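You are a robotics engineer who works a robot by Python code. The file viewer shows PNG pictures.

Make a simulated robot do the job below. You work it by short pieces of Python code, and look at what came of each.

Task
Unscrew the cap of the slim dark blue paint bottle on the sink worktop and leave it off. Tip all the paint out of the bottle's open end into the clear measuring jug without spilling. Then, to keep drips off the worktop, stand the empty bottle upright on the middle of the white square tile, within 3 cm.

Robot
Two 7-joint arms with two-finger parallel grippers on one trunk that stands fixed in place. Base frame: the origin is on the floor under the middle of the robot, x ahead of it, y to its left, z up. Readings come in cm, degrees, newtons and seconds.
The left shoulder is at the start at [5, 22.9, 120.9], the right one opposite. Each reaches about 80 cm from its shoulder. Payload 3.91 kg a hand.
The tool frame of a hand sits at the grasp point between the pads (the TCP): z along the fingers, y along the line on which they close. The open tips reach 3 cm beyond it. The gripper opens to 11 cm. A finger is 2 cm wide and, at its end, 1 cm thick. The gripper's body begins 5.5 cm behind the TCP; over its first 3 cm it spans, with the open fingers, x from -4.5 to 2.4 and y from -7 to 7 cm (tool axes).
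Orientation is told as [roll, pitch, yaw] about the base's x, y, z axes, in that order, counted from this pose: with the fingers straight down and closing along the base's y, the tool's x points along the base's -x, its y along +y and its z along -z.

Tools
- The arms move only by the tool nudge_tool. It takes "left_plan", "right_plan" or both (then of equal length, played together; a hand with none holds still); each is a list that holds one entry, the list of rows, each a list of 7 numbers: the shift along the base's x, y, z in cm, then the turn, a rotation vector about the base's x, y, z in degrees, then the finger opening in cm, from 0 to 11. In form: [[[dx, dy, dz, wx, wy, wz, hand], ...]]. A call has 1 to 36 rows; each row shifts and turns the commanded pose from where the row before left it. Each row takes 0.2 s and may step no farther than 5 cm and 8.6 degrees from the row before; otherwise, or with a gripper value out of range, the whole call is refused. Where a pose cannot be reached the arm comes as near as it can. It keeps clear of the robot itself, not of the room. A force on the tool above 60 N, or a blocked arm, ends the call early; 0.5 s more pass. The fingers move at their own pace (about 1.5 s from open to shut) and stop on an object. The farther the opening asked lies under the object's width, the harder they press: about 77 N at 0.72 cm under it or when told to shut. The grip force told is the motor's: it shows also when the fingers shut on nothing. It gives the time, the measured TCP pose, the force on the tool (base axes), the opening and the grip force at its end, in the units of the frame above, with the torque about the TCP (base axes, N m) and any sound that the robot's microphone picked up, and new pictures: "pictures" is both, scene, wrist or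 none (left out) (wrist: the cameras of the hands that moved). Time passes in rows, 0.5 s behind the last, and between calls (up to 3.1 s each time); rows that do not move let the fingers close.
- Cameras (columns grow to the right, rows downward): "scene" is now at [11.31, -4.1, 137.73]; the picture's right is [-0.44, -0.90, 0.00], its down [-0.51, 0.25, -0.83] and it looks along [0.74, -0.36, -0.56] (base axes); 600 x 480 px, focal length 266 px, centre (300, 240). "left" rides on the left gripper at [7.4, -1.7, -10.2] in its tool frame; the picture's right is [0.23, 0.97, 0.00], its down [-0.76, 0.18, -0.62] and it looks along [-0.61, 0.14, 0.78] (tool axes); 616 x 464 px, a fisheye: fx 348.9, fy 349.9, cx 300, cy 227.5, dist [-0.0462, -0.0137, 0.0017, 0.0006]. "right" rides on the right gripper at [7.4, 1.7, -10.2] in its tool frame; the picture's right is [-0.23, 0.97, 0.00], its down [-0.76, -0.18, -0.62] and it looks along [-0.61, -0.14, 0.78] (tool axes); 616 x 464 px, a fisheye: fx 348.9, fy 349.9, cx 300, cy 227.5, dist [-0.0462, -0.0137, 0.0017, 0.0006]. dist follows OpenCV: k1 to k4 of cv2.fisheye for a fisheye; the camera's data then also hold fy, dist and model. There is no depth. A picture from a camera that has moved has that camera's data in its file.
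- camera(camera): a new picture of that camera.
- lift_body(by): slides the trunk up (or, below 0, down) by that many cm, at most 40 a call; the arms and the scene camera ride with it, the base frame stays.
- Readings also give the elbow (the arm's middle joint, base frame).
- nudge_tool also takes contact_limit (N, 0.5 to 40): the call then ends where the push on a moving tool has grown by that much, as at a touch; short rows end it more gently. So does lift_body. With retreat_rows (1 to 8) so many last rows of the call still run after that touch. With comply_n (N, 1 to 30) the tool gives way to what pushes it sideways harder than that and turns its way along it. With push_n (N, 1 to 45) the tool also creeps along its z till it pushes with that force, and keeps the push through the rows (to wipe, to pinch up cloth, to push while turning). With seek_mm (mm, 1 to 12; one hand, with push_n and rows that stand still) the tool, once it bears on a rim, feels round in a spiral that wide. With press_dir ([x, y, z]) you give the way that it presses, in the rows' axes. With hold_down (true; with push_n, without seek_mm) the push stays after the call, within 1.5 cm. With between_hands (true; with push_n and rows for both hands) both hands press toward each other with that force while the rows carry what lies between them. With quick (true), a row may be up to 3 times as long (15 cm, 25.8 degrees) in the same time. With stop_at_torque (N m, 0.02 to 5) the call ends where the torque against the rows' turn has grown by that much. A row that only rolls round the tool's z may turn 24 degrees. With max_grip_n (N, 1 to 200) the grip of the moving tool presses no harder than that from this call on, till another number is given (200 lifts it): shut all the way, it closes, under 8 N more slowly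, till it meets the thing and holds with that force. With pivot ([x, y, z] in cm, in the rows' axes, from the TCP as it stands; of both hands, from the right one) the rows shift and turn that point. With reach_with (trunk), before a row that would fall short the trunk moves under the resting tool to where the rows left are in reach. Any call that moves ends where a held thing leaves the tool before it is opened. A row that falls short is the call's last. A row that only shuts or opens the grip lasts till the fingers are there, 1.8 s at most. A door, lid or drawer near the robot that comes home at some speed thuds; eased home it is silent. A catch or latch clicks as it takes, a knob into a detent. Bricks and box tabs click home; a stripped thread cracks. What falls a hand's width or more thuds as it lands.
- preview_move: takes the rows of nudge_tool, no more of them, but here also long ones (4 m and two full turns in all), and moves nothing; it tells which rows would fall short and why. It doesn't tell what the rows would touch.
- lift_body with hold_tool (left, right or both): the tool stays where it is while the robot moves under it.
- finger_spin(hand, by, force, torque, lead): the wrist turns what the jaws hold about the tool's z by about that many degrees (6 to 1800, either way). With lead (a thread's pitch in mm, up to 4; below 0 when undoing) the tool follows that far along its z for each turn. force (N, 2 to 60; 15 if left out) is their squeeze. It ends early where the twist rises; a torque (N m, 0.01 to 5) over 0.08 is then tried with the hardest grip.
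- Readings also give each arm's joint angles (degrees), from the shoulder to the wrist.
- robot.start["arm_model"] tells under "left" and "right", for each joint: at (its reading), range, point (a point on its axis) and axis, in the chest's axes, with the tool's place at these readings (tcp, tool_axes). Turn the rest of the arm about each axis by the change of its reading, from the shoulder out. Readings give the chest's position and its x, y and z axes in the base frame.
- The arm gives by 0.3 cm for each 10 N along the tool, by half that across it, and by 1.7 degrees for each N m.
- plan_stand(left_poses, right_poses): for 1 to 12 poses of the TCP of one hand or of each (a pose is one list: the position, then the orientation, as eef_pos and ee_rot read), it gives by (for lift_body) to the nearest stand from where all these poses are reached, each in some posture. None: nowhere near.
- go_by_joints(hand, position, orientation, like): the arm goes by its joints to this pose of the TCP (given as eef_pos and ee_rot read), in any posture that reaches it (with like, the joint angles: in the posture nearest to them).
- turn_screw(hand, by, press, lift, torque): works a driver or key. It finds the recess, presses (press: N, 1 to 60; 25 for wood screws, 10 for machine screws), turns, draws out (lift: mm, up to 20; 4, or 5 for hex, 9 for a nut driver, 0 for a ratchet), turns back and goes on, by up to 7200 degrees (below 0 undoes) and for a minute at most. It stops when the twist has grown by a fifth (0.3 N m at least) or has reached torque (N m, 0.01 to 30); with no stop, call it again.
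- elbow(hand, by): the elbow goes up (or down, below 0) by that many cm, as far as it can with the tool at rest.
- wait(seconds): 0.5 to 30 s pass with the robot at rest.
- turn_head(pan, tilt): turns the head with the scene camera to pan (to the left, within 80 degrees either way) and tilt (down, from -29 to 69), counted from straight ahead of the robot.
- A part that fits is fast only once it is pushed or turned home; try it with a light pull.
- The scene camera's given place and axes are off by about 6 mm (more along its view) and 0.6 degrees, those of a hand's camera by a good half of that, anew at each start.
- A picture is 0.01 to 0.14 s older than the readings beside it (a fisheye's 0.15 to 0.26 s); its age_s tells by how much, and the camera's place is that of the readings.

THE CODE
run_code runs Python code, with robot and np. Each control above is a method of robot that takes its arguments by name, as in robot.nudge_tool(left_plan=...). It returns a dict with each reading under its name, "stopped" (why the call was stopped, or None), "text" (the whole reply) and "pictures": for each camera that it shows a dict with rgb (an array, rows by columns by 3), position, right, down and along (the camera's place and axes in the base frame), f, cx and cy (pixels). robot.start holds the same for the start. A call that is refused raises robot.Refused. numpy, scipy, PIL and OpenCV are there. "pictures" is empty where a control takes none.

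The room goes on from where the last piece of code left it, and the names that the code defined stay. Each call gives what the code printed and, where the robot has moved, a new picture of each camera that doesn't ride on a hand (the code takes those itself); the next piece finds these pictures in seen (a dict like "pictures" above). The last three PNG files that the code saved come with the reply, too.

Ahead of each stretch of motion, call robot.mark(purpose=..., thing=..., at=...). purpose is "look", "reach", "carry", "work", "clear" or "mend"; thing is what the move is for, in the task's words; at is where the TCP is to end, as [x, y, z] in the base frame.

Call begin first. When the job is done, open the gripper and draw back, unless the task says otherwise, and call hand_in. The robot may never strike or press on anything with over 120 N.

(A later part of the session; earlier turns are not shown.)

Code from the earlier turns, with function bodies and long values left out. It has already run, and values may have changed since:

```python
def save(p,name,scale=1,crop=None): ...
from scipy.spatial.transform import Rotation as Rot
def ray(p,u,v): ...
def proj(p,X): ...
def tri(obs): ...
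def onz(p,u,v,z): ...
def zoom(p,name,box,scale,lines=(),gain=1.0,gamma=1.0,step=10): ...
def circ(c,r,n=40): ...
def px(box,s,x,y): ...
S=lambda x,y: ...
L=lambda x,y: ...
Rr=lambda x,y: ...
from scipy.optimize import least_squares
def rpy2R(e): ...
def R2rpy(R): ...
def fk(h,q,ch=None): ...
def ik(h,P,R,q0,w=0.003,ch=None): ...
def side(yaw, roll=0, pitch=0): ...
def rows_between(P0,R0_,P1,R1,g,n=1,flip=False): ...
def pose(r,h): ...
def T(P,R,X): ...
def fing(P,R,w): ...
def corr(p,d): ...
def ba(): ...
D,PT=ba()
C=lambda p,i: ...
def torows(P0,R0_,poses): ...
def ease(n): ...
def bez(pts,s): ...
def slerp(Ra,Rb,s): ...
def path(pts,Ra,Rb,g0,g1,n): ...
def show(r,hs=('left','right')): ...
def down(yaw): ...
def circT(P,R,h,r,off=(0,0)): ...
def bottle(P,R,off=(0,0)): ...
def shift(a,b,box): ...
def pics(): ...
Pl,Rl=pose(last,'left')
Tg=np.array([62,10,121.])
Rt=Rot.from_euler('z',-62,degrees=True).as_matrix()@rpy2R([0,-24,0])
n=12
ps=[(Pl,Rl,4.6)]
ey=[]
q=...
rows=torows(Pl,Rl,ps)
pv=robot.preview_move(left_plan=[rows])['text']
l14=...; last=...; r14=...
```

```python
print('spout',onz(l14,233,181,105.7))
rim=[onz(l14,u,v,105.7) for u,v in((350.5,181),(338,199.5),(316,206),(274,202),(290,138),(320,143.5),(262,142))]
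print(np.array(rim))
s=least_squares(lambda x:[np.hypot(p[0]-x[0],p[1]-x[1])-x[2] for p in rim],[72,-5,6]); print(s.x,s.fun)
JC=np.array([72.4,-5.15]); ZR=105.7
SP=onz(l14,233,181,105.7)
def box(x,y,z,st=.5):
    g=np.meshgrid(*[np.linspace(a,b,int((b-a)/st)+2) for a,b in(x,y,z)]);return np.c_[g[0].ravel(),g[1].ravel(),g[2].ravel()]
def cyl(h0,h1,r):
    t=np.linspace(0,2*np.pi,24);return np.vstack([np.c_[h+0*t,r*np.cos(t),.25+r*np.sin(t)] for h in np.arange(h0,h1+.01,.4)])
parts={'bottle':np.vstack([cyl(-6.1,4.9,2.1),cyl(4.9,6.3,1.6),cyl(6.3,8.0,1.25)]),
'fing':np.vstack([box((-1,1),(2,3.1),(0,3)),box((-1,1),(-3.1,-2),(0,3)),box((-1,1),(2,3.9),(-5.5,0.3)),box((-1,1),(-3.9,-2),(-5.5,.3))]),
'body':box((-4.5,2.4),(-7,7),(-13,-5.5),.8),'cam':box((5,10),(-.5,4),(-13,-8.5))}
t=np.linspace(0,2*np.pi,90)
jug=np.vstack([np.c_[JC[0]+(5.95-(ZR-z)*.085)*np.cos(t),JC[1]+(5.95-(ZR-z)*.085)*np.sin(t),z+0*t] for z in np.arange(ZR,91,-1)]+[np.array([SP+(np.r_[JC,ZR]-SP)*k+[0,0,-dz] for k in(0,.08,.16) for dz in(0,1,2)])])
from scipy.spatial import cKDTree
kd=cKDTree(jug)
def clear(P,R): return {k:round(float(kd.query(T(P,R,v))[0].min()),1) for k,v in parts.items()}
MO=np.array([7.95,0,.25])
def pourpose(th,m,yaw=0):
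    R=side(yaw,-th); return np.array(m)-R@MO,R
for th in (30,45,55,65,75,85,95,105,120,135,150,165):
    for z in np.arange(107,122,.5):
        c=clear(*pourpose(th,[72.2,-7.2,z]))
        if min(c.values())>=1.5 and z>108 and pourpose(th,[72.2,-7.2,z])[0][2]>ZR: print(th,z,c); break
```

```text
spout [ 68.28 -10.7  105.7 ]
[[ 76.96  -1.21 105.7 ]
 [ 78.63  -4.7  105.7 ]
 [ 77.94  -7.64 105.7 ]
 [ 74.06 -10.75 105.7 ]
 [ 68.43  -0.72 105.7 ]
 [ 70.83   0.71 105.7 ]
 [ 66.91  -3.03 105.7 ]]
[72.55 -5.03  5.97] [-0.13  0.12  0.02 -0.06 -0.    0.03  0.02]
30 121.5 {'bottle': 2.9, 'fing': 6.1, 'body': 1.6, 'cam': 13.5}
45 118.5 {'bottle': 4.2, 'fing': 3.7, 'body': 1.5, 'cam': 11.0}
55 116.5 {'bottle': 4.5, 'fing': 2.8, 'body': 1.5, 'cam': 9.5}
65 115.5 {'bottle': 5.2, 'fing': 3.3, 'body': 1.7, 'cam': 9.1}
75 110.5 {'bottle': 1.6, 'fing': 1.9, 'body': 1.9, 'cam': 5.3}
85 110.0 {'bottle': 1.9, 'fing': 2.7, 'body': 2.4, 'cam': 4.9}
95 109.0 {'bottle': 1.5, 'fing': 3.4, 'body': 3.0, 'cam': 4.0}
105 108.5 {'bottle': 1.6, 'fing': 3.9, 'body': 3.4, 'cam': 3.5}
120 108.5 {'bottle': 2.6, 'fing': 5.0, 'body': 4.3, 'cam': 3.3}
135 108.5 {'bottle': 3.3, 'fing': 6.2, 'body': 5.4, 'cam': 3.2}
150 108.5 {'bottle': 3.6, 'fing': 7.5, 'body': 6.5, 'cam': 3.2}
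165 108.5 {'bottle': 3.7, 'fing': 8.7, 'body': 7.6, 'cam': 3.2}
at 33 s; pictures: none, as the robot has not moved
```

```python
JC=np.array([72.55,-5.05])
from scipy.interpolate import PchipInterpolator as PI
kt=[40,55,65,75,85,95,110,135,165]
km=np.array([[70.6,-9.3,116.3],[71.0,-7.7,114.2],[71.3,-7.3,112.7],[71.6,-7.1,111.3],[71.8,-7.0,110.3],[72,-6.8,109.7],[72.2,-6.3,109.1],[72.3,-5.7,108.8],[72.3,-5.3,108.8]])
mf=PI(kt,km)
q=np.array(last['right_joint angles'])
for th in (40,45,50,55,60,65,70,75,85,95,110,135,165):
    P_,R_=pourpose(th,mf(th)); q,e=ik('right',P_,R_,q); print(th,P_,clear(P_,R_),q.round(0),round(e,2))
P45,R45=pourpose(45,mf(45))
robot.mark(purpose='carry',thing='slim dark blue paint bottle',at=P45.tolist())
r=robot.nudge_tool(right_plan=[[[0,0,d,0,0,0,3.5] for d in (0.4,0.8,0.8)]]); last=r; show(r,['right'])
r15=C(robot.camera(camera='right')['pictures']['right'],2)
print(shift(r14,r15,(200,0,300,100)))
zoom(r15,'b.png',(120,0,370,150),5,gamma=.6,step=20)
```

```text
40 [ 70.35 -14.41 110.21] {'bottle': 3.5, 'fing': 1.7, 'body': 2.4, 'cam': 10.0} [ 54.  24. -55.  83. 157.  46.  33.] 0.0
45 [ 70.48 -14.24 110.  ] {'bottle': 3.3, 'fing': 1.5, 'body': 2.1, 'cam': 9.4} [ 55.  24. -56.  82. 157.  46.  30.] 0.0
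50 [ 70.61 -14.17 109.81] {'bottle': 3.1, 'fing': 1.3, 'body': 1.9, 'cam': 8.8} [ 57.  25. -58.  82. 157.  47.  27.] 0.0
55 [ 70.75 -14.21 109.64] {'bottle': 3.0, 'fing': 1.2, 'body': 1.9, 'cam': 8.3} [ 58.  25. -60.  81. 157.  47.  23.] 0.0
60 [ 70.9  -14.35 109.47] {'bottle': 2.8, 'fing': 1.1, 'body': 2.0, 'cam': 7.7} [ 59.  26. -62.  81. 157.  47.  20.] 0.0
65 [ 71.05 -14.51 109.34] {'bottle': 2.7, 'fing': 1.1, 'body': 2.3, 'cam': 7.2} [ 60.  26. -64.  80. 157.  47.  17.] 0.0
70 [ 71.21 -14.65 109.25] {'bottle': 2.5, 'fing': 1.4, 'body': 2.5, 'cam': 6.8} [ 61.  27. -66.  80. 157.  47.  13.] 0.0
75 [ 71.35 -14.78 109.24] {'bottle': 2.3, 'fing': 1.7, 'body': 2.4, 'cam': 6.3} [ 62.  27. -67.  79. 157.  47.  10.] 0.0
85 [ 71.55 -14.92 109.61] {'bottle': 2.1, 'fing': 2.5, 'body': 2.6, 'cam': 5.4} [ 65.  28. -71.  79. 159.  47.   2.] 0.0
95 [ 71.75 -14.72 110.39] {'bottle': 2.3, 'fing': 3.1, 'body': 2.9, 'cam': 4.6} [ 68.  28. -74.  79. 161.  48.  -6.] 0.0
110 [ 71.95 -13.77 111.82] {'bottle': 2.8, 'fing': 3.7, 'body': 3.2, 'cam': 3.8} [ 73.  28. -80.  79. 164.  50. -19.] 0.0
135 [ 72.05 -11.32 114.42] {'bottle': 4.2, 'fing': 5.7, 'body': 4.6, 'cam': 3.2} [ 67.  22. -66.  78. 164.  50. -57.] 0.01
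165 [ 72.05  -7.36 116.48] {'bottle': 5.3, 'fing': 8.8, 'body': 7.4, 'cam': 3.1} [ 68.  15. -63.  75. 164.  53. -92.] 0.0
stopped: None
t: 34.2
right_eef_pos: [48.68, -11.98, 98.86]
right_ee_rot: [-71.5, 89.9, 108.7]
right_contact_force: [-0.2, 0.4, -1.5]
right_wrist_torque: [0.02, 0.0, -0.03]
right_gripper_width: 4.0
right_gripper_force: 46.1
right_joint angles: [9.7, 25.7, -45.7, 117.9, 126.4, 54.2, 72.2]
right_elbow: [11.15, -34.76, 93.19]
right joints allow a turn about the tool's z of: [100.0, -300.0]
chest position: [0.09, 0.05, 121.05]
((0.03897328206171835, -0.016063441930192823), 0.993495216178894)
at 34 s; pictures: scene, b.png
```

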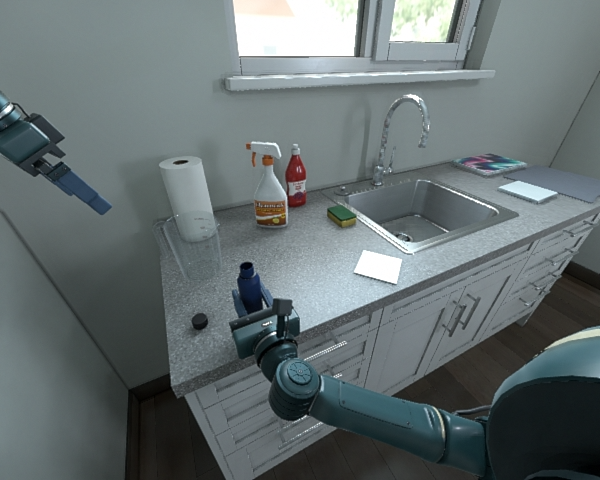

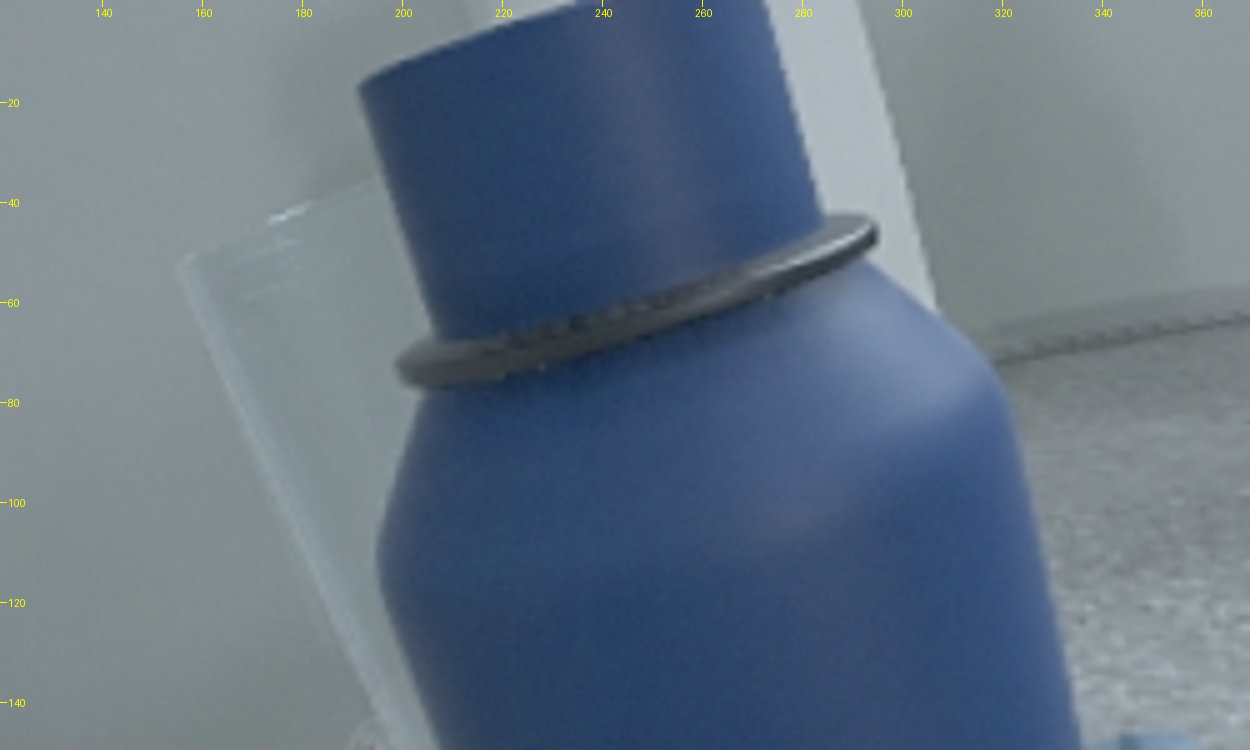

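```python
km=np.array([[70.6,-9.0,117.0],[71.0,-7.7,114.9],[71.3,-7.3,113.3],[71.6,-7.1,111.7],[71.8,-7.0,110.5],[72,-6.8,109.7],[72.2,-6.3,109.1],[72.3,-5.7,108.8],[72.3,-5.3,108.8]])
mf=PI(kt,km)
Pc,Rc=pose(last,'right')
P40,R40=pourpose(40,mf(40))
n=18; ps=[]
u=np.arange(1,n+1)/n
for s in 0.8*(u*u*(3-2*u))+0.2*u:
    P_=bez([Pc,Pc+[2,-1,8],[62,-17,112.5],P40],s); k=np.clip((s-.3)/.7,0,1)
    ps.append((P_,slerp(Rc,R40,k*k*(2-k) if False else k**1.4),3.5))
for P_,R_,g in ps: print(P_,round(np.degrees(np.arccos(min(1,R_[2,0]))),0),min(clear(P_,R_).values()))
rows=torows(Pc,Rc,ps)
rest=torows(P40,R40,[pourpose(th,mf(th))+(3.5,) for th in range(50,166,10)])
pv=robot.preview_move(right_plan=[rows+rest])['text']; print(pv)
if pv.startswith('every') and min(min(clear(P_,R_).values()) for P_,R_,g in ps)>1.5:
    r=robot.nudge_tool(right_plan=[rows+[[0,0,0,0,0,0,3.5]]*0]); last=r; show(r,['right'])
    s16,l16,r16=pics()
    Pc,Rc=pose(last,'right')
    J=[circ([JC[0],JC[1],ZR],5.95),circT(Pc,Rc,7.95,1.2,(0,.25))]
    zoom(l16,'a.png',(120,20,440,300),4,J,gamma=.8,step=20)
    zoom(r16,'b.png',(0,0,616,464),2,J,gamma=.7,step=50)
    zoom(s16,'c.png',(140,150,300,300),6,J,gamma=.8,step=20)
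```

```text
[ 48.8  -12.04  99.3 ] 0.0 15.4
[ 49.05 -12.15 100.03] 0.0 15.1
[ 49.47 -12.33 101.02] 0.0 14.7
[ 50.11 -12.58 102.19] 0.0 14.0
[ 51.   -12.9  103.47] 0.0 13.1
[ 52.17 -13.28 104.81] 0.0 12.0
[ 53.61 -13.69 106.13] 1.0 10.8
[ 55.28 -14.12 107.37] 3.0 9.4
[ 57.13 -14.5  108.48] 7.0 8.0
[ 59.1  -14.82 109.42] 11.0 6.7
[ 61.11 -15.04 110.16] 15.0 5.2
[ 63.07 -15.13 110.69] 20.0 4.2
[ 64.91 -15.1  111.01] 24.0 3.7
[ 66.56 -14.96 111.16] 29.0 3.3
[ 67.96 -14.74 111.17] 33.0 2.8
[ 69.09 -14.49 111.09] 36.0 2.6
[ 69.89 -14.26 110.99] 39.0 2.3
[ 70.35 -14.11 110.91] 40.0 2.1
every row is in reach
stopped: None
t: 38.1
right_eef_pos: [70.46, -14.27, 110.91]
right_ee_rot: [90.0, 49.8, -89.8]
right_contact_force: [0.5, -0.1, -2.0]
right_wrist_torque: [0.02, -0.03, 0.01]
right_gripper_width: 4.0
right_gripper_force: 45.4
right_joint angles: [53.6, 23.0, -52.4, 83.2, 157.2, 45.9, 30.3]
right_elbow: [29.24, -33.67, 104.68]
right joints allow a turn about the tool's z of: [210.0, -230.0]
chest position: [0.09, 0.05, 121.1]
at 40 s; pictures: scene, a.png, b.png, c.png
```

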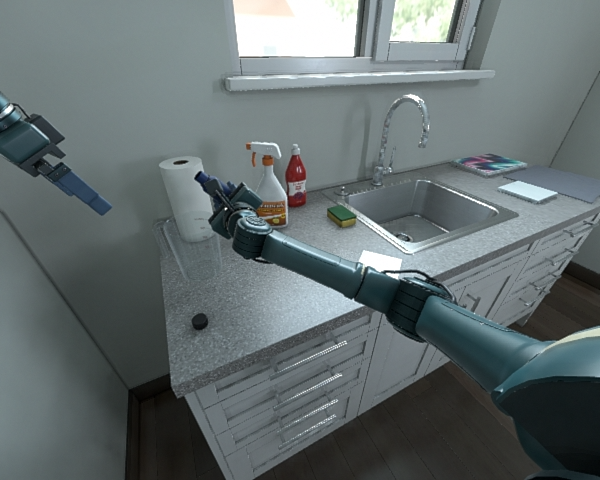

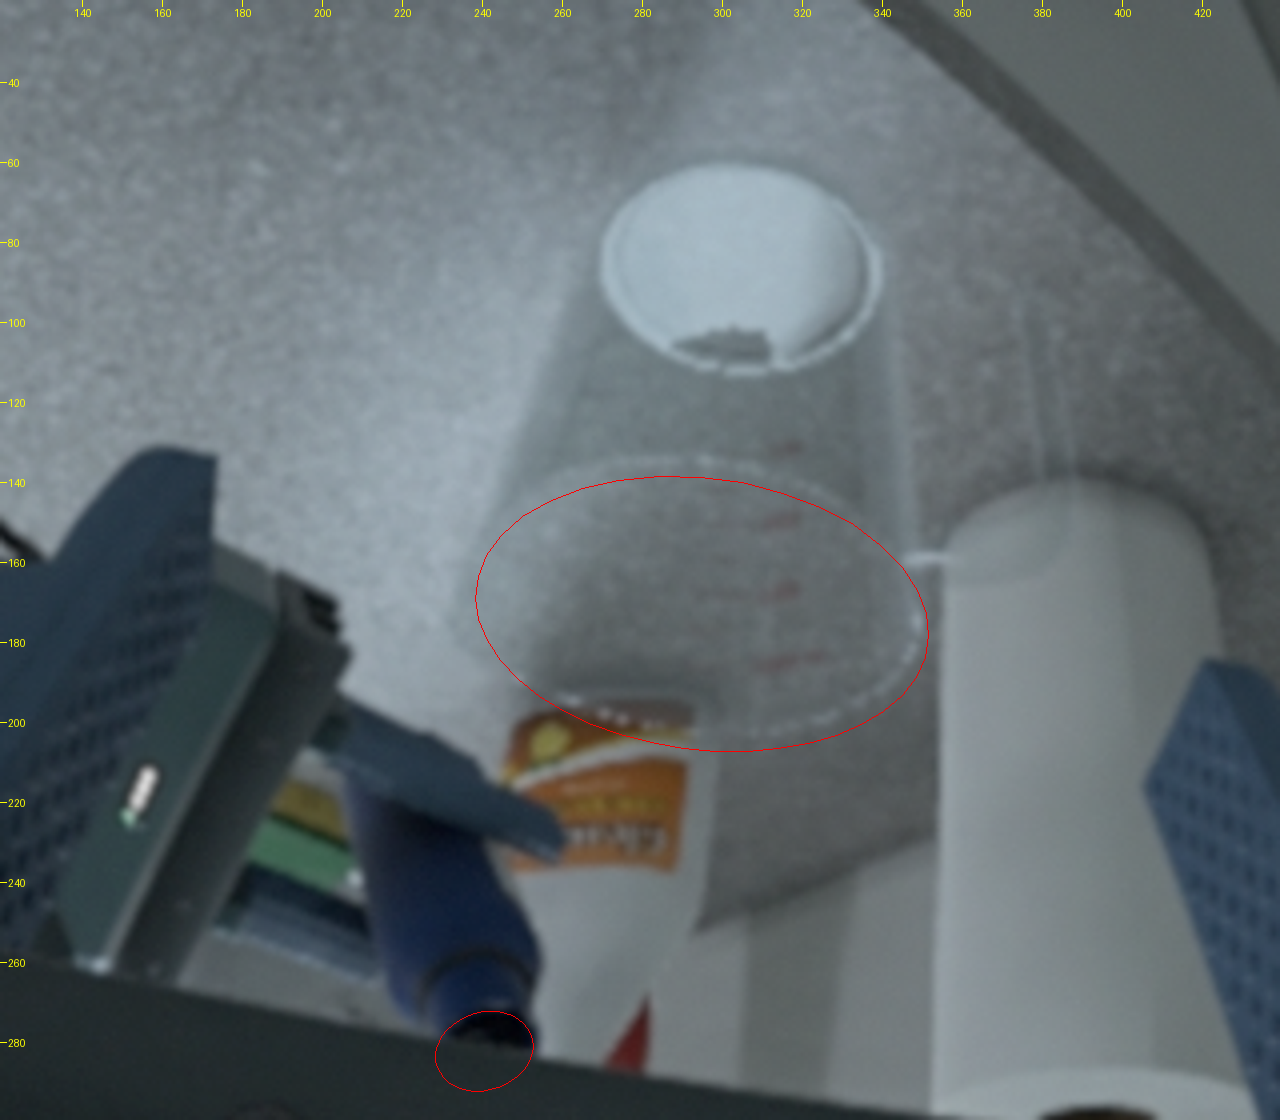

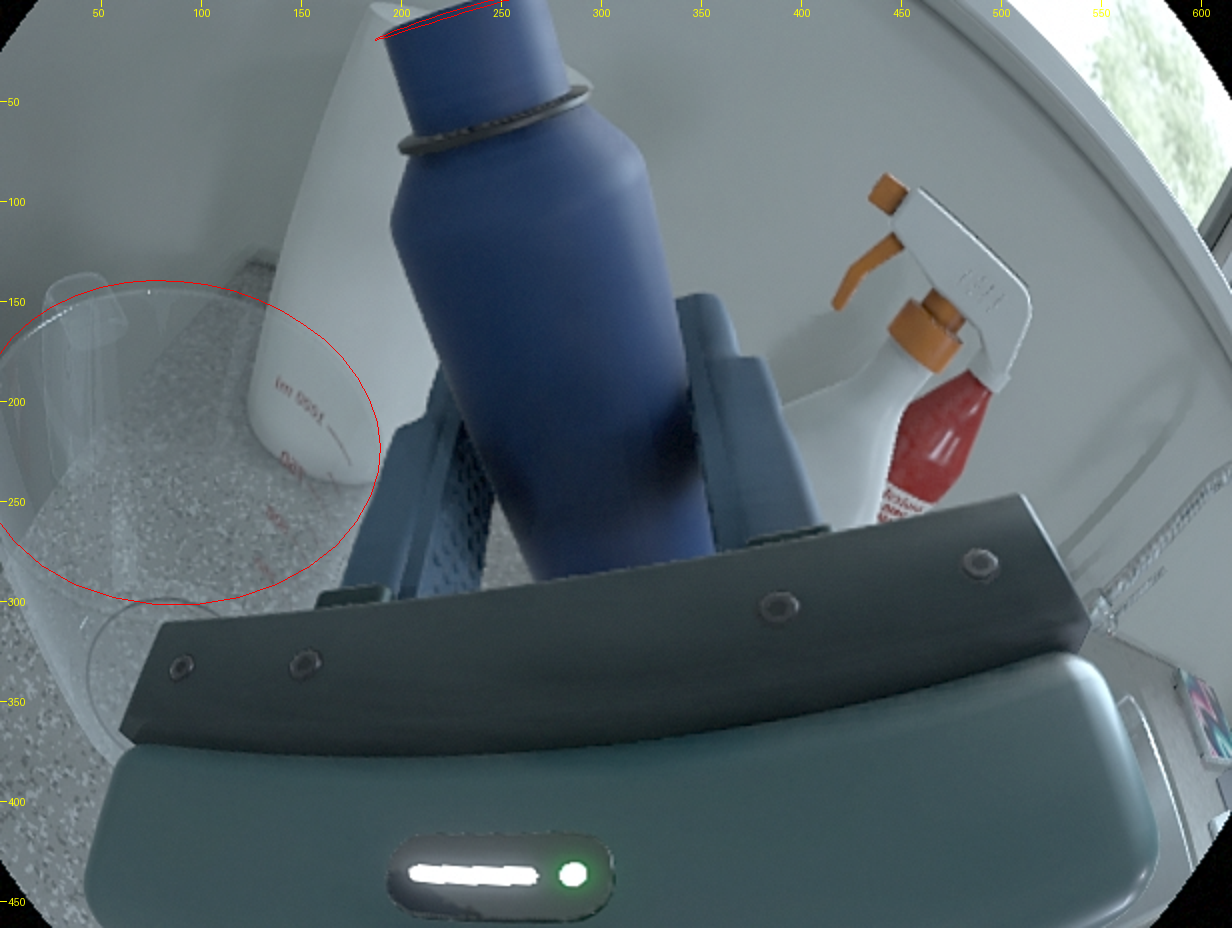

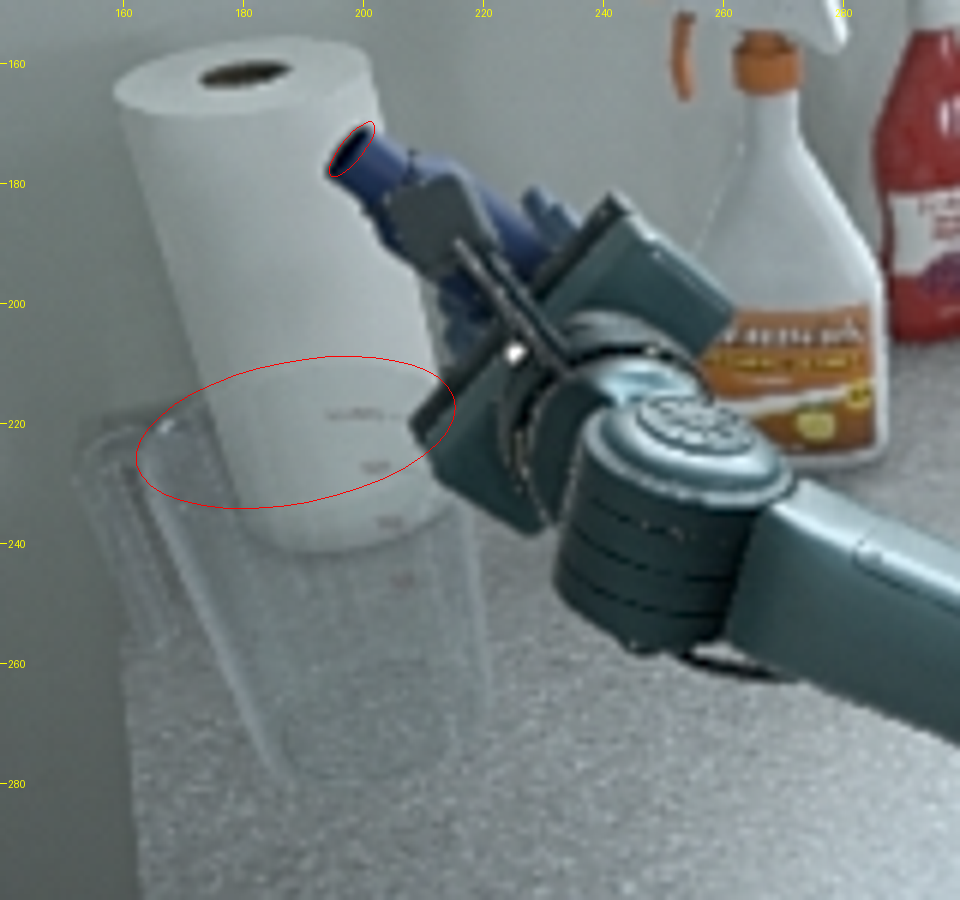

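```python
JC=np.array([72.35,-5.15]); ZR=105.45
ths=[43,47,51,55,58.5,61.5]+list(np.arange(64,96.6,2.5))
ps=[pourpose(th,mf(th))+(3.5,) for th in ths]
rows=torows(P40,R40,ps); CMD=ps[-1][:2]
robot.mark(purpose='work',thing='paint from the bottle into the clear measuring jug',at=pourpose(150,mf(150))[0].tolist())
r=robot.nudge_tool(right_plan=[rows]); last=r; show(r,['right'])
def look():
    s_,l_,r_=pics()
    zoom(l_,'a.png',(120,20,440,300),4,gamma=.8,step=20)
    zoom(r_,'b.png',(0,0,616,464),2,gamma=.7,step=50)
    zoom(s_,'c.png',(140,150,300,300),6,gamma=.8,step=20)
    return s_,l_,r_
s17,l17,r17=look()
```

```text
stopped: None
t: 44.8
right_eef_pos: [71.81, -14.77, 110.5]
right_ee_rot: [90.1, -6.5, -90.0]
right_contact_force: [0.3, 0.4, -0.8]
right_wrist_torque: [-0.03, -0.03, -0.02]
right_gripper_width: 4.0
right_gripper_force: 45.0
right_joint angles: [67.0, 27.9, -73.2, 79.1, 160.2, 47.9, -8.2]
right_elbow: [31.35, -35.41, 110.46]
right joints allow a turn about the tool's z of: [260.0, -180.0]
chest position: [0.09, 0.05, 121.06]
at 47 s; pictures: scene, a.png, b.png, c.png
```

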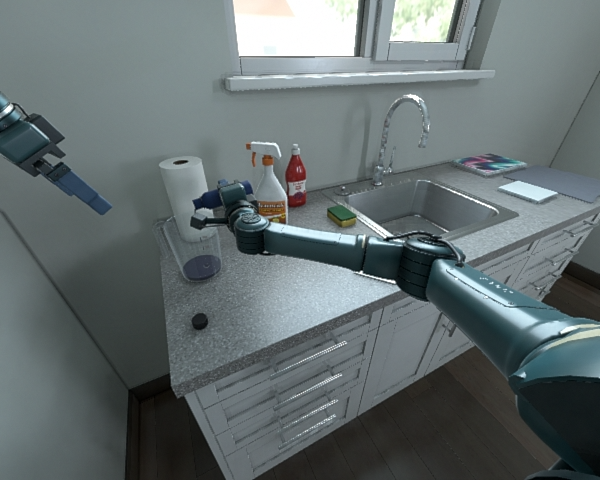

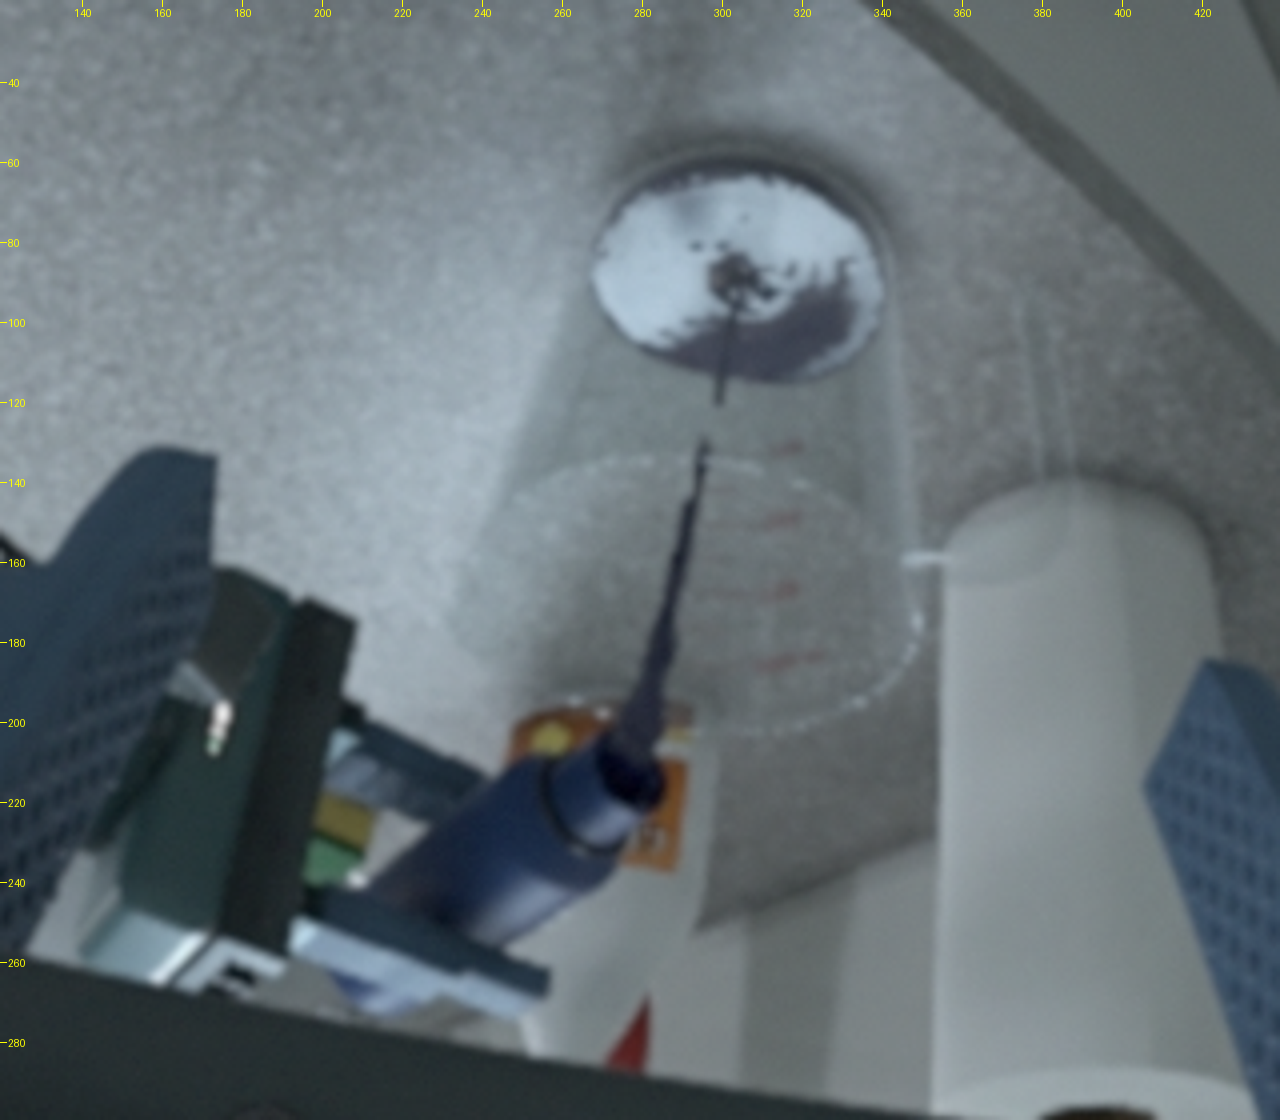

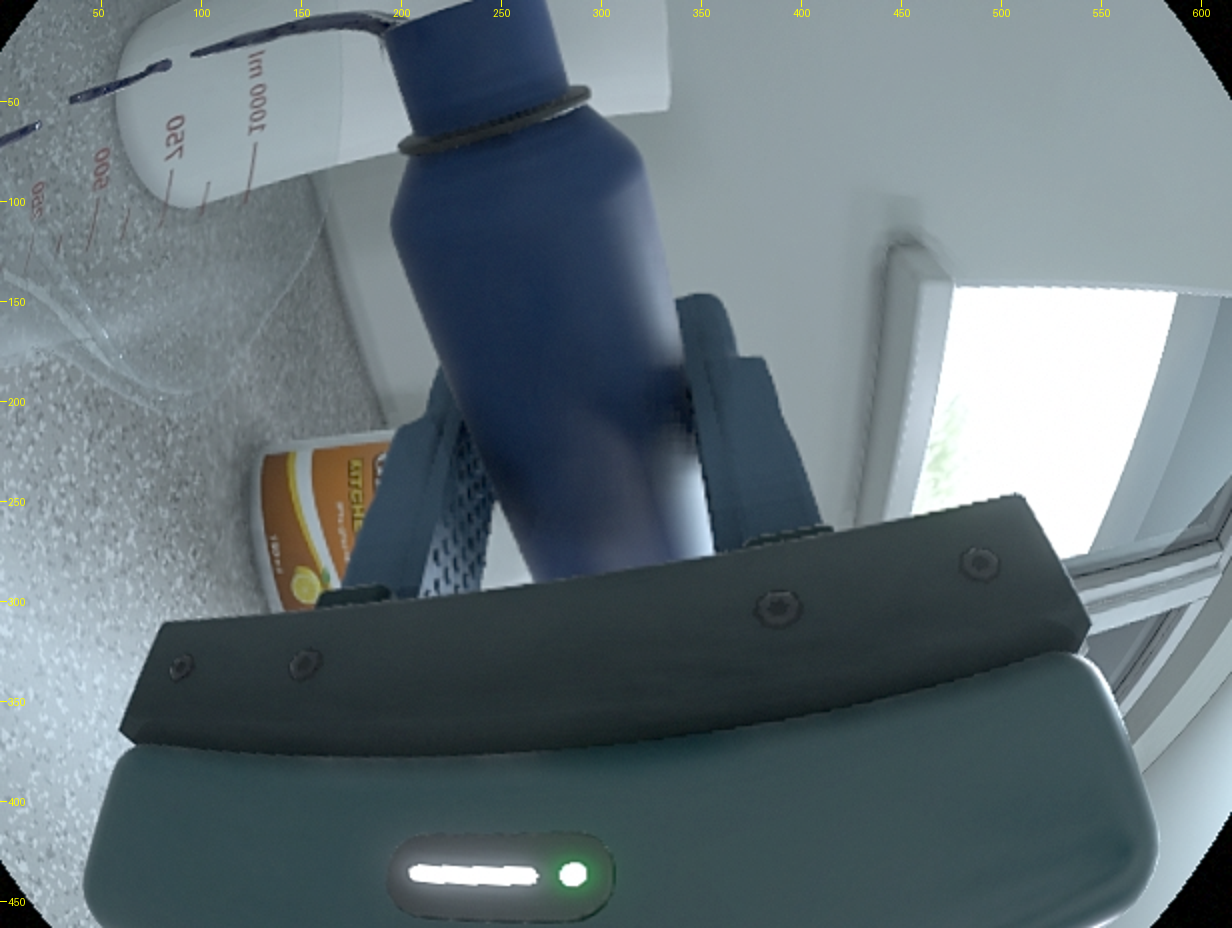

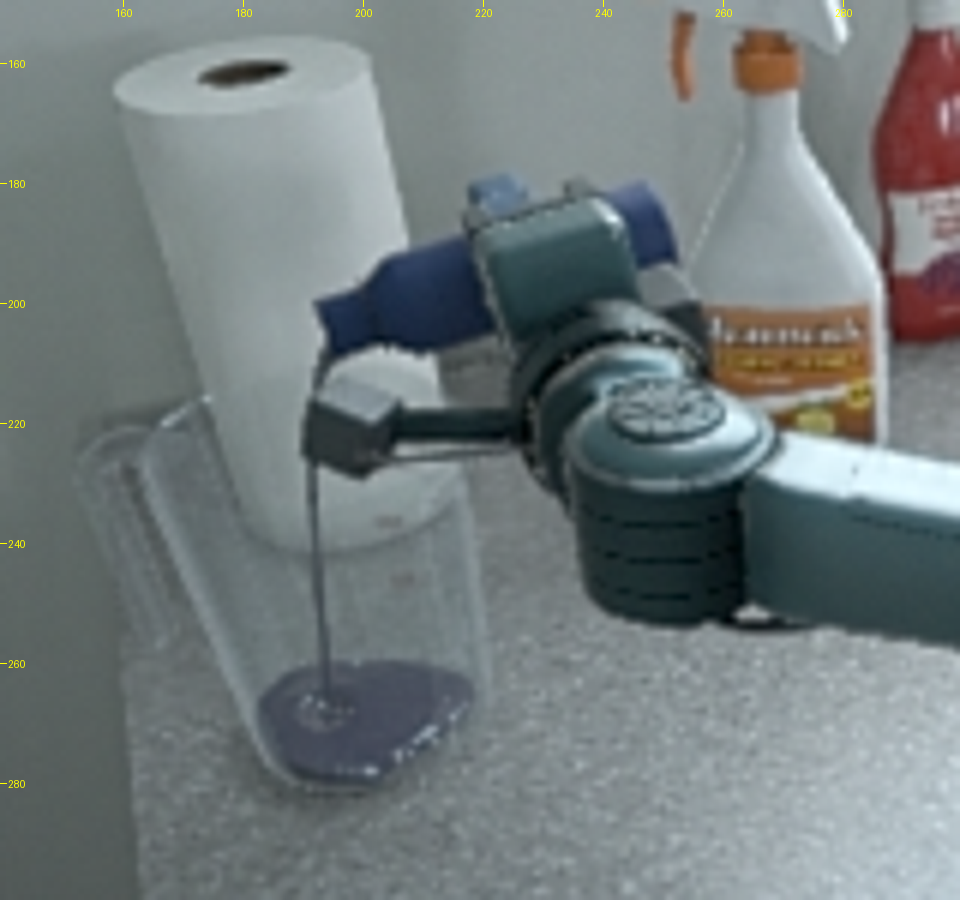

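```python
ths=[99,102,105.5,109,113,117.5,122,127,132,137,142,146,149,150]
ps=[pourpose(th,mf(th))+(3.5,) for th in ths]
rows=torows(*CMD,ps)+[[0,0,0,0,0,0,3.5]]*12
pv=robot.preview_move(right_plan=[rows])['text']; print(pv)
if pv.startswith('every'):
    r=robot.nudge_tool(right_plan=[rows]); last=r; CMD=ps[-1][:2]; show(r,['right'])
    s18,l18,r18=look()
```

```text
every row is in reach
stopped: None
t: 56.0
right_eef_pos: [71.93, -9.31, 115.74]
right_ee_rot: [89.9, -59.9, -89.9]
right_contact_force: [-0.6, -0.5, -1.1]
right_mean force: [-0.22, -0.06, -0.22]
right_wrist_torque: [0.03, 0.03, -0.01]
right_gripper_width: 3.98
right_gripper_force: 41.9
right_joint angles: [67.5, 18.9, -64.1, 77.4, 164.4, 52.0, -75.1]
right_elbow: [32.95, -31.36, 110.72]
right joints allow a turn about the tool's z of: [170.0, -100.0]
chest position: [0.01, -0.05, 120.98]
at 58 s; pictures: scene, a.png, b.png, c.png
```

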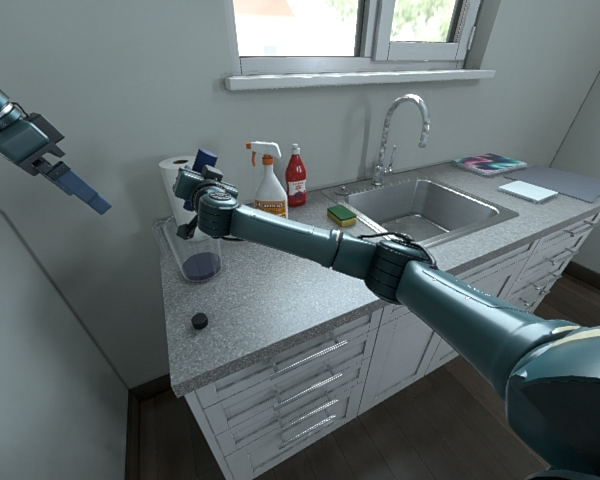

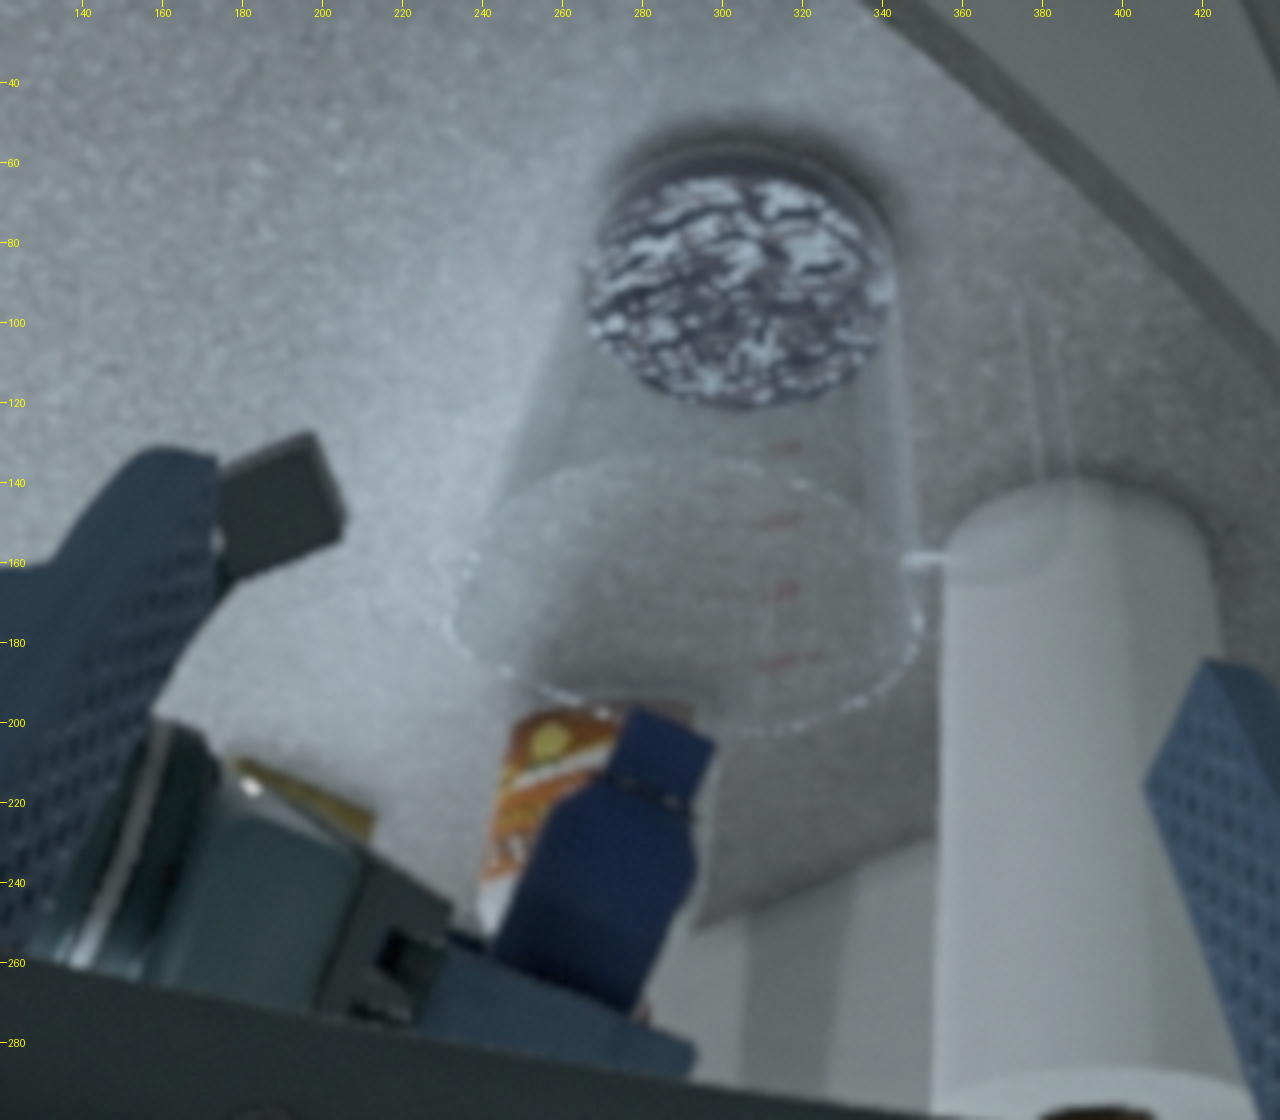

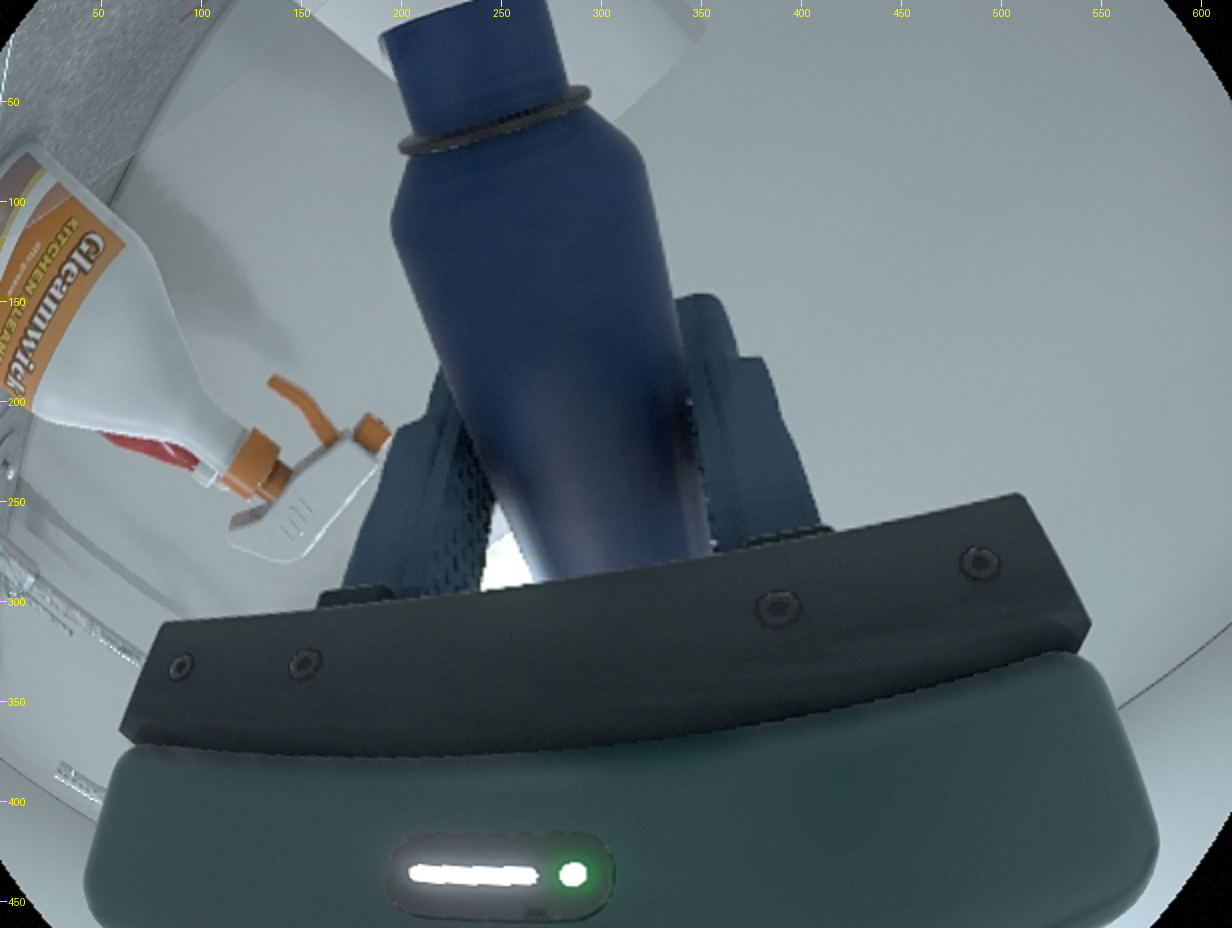

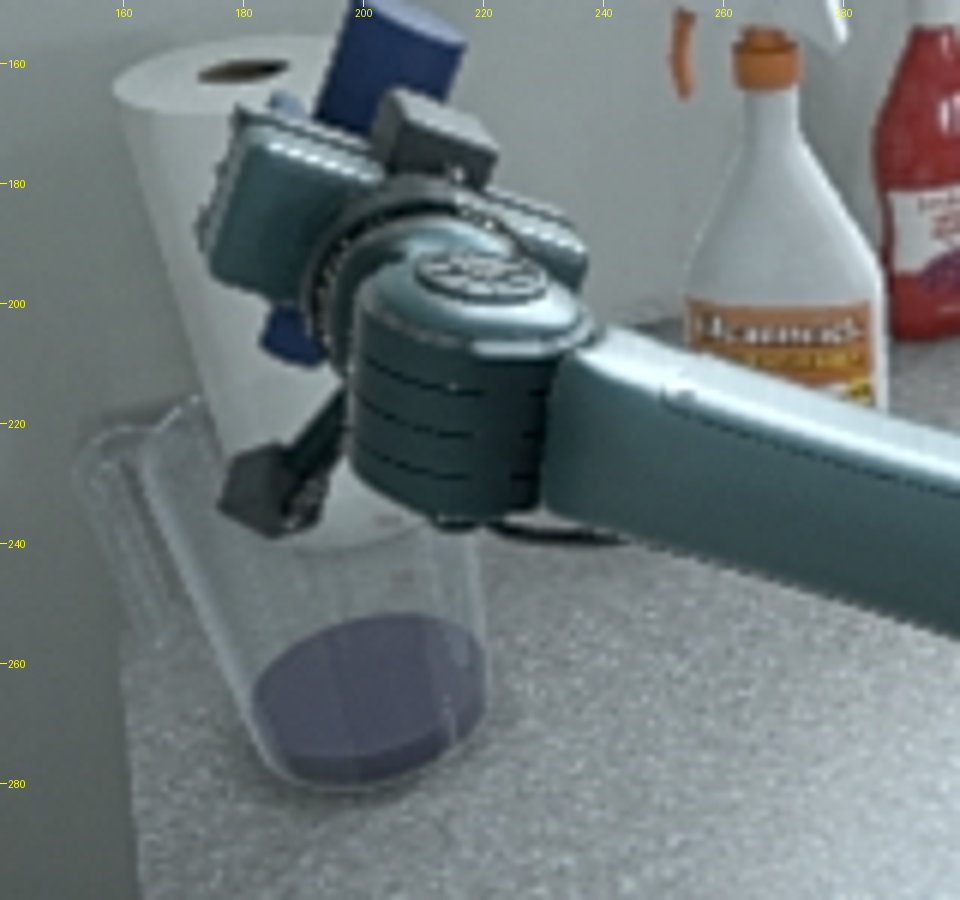

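```python
s19,l19,r19=look()
TC=np.mean([PT[k] for k in('near','left','far','right')],axis=0); print('tile',TC)
# back up over the jug, then on to the tile in one flowing move
ths=[147,142,135.5,128,120,112,104,96,88,80,72,64,56]
ps1=[pourpose(th,mf(th)+[0,0,0.3*np.clip((150-th)/60,0,1)])+(3.5,) for th in ths]
Pa,Ra,_=ps1[-1]
RT=side(-25)
PTg=TC+[0,0,6.05+1.2]-RT[:,2]*0.2
n=22; u=np.arange(1,n+1)/n; ps2=[]
for i,s in enumerate(0.75*(u*u*(3-2*u))+0.25*u):
    P_=bez([Pa,Pa+[-3,-9,2],[PTg[0],PTg[1],109],PTg],s)
    th=max(0,56-8*(i+1)) if i<5 else [10,5,2,0][min(i-5,3)]
    ps2.append((P_,side(-25*min(1,s*1.15),-th),3.5))
q=np.array(last['right_joint angles'])
for P_,R_,g in ps1+ps2:
    q,e=ik('right',P_,R_,q); print(P_,min(clear(P_,R_).values()),q.round(0),fk('right',q)[2][3])
rows=torows(*CMD,ps1+ps2); print(len(rows),max(np.linalg.norm(x[3:6]) for x in rows),max(np.linalg.norm(x[:3]) for x in rows))
print(robot.preview_move(right_plan=[rows])['text'])
```

```text
tile [ 52.26 -47.64  91.36]
[ 72.05  -9.84 115.48] 3.1 [ 67.  19. -63.  77. 164.  51. -73.] [ 32.79 -31.33 109.9 ]
[ 72.05 -10.48 115.1 ] 3.2 [ 65.  19. -61.  78. 163.  50. -69.] [ 32.44 -31.55 109.21]
[ 72.05 -11.26 114.54] 3.2 [ 63.  20. -58.  78. 162.  49. -64.] [ 31.96 -31.76 108.29]
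[ 72.04 -12.1  113.83] 3.3 [ 61.  20. -55.  78. 161.  48. -58.] [ 31.39 -31.88 107.21]
[ 72.01 -12.91 113.05] 3.4 [ 58.  20. -52.  79. 160.  46. -52.] [ 30.76 -31.89 106.05]
[ 71.96 -13.61 112.23] 3.0 [ 55.  19. -49.  79. 159.  44. -46.] [ 30.12 -31.74 104.91]
[ 71.89 -14.22 111.43] 2.7 [ 52.  19. -46.  79. 157.  42. -40.] [ 29.48 -31.46 103.78]
[ 71.77 -14.68 110.75] 2.6 [ 50.  18. -42.  79. 156.  41. -35.] [ 28.85 -31.04 102.73]
[ 71.61 -14.9  110.24] 2.6 [ 48.  16. -39.  79. 156.  39. -29.] [ 28.29 -30.41 101.76]
[ 71.45 -14.88 109.97] 2.2 [ 46.  15. -36.  80. 155.  38. -24.] [ 27.84 -29.57 100.91]
[ 71.27 -14.71 109.99] 1.7 [ 44.  13. -33.  80. 155.  38. -20.] [ 27.47 -28.61 100.21]
[ 71.02 -14.47 110.28] 1.7 [ 43.  10. -30.  81. 155.  38. -16.] [ 27.16 -27.61  99.63]
[ 70.78 -14.24 110.6 ] 1.9 [ 42.   8. -27.  82. 156.  37. -12.] [ 26.86 -26.53  99.12]
[ 70.63 -14.68 110.69] 2.3 [ 41.   6. -24.  83. 156.  37.  -8.] [ 26.45 -25.65  98.59]
[ 70.36 -15.4  110.82] 2.8 [ 39.   5. -20.  84. 156.  37.  -4.] [ 25.97 -24.83  98.05]
[ 69.94 -16.41 110.95] 3.6 [ 38.   3. -17.  85. 157.  36.  -0.] [ 25.41 -24.11  97.5 ]
[ 69.35 -17.74 111.06] 4.3 [ 36.   2. -13.  87. 158.  36.   4.] [ 24.74 -23.49  96.91]
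[ 68.57 -19.4  111.12] 5.3 [ 34.   1. -10.  90. 159.  37.   7.] [ 23.97 -22.99  96.29]
[ 67.58 -21.37 111.12] 6.8 [ 32.   0.  -7.  93. 161.  37.   9.] [ 23.13 -22.94  95.66]
[ 66.39 -23.63 111.01] 8.6 [ 30.   1.  -4.  96. 163.  38.  11.] [ 22.18 -23.19  95.  ]
[ 65.02 -26.12 110.78] 10.9 [ 28.   4.  -3.  99. 164.  39.  15.] [ 21.11 -24.85  94.39]
[ 63.52 -28.79 110.42] 13.5 [ 25.  10.  -5. 103. 164.  41.  24.] [ 19.79 -28.34  94.1 ]
[ 61.92 -31.54 109.91] 16.4 [ 22.  17.  -5. 105. 164.  42.  30.] [ 18.15 -31.67  94.12]
[ 60.31 -34.27 109.25] 19.3 [ 19.  22.  -4. 108. 164.  42.  35.] [ 16.28 -34.33  94.25]
[ 58.72 -36.91 108.45] 22.1 [ 15.  25.  -2. 109. 164.  41.  38.] [ 14.32 -36.07  94.3 ]
[ 57.23 -39.35 107.52] 24.7 [ 12.  27.   1. 110. 164.  40.  39.] [ 12.45 -36.92  94.14]
[ 55.9  -41.51 106.47] 27.1 [  8.  27.   4. 111. 164.  38.  40.] [ 10.77 -37.3   93.92]
[ 54.75 -43.35 105.34] 29.0 [  5.  27.   7. 110. 163.  36.  41.] [  9.35 -37.32  93.66]
[ 53.82 -44.83 104.16] 30.6 [  3.  26.   9. 110. 161.  34.  42.] [  8.26 -37.    93.34]
[ 53.11 -45.95 102.97] 31.7 [  1.  25.  11. 109. 159.  32.  42.] [  7.49 -36.41  92.97]
[ 52.62 -46.72 101.81] 32.6 [ -0.  24.  12. 108. 158.  30.  43.] [  6.89 -35.91  92.69]
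[ 52.32 -47.2  100.75] 33.1 [ -1.  23.  13. 107. 157.  27.  44.] [  6.4  -35.6   92.51]
[ 52.16 -47.44  99.83] 33.5 [ -2.  22.  14. 105. 156.  25.  44.] [  6.14 -35.18  92.32]
[ 52.09 -47.54  99.1 ] 33.6 [ -2.  21.  14. 104. 156.  24.  44.] [  6.01 -34.77  92.14]
[ 52.08 -47.56  98.61] 33.7 [ -2.  21.  15. 104. 155.  23.  44.] [  5.98 -34.45  92.01]
35 8.10198610581015 3.2487832625759645
every row is in reach
at 60 s; pictures: scene, a.png, b.png, c.png
```

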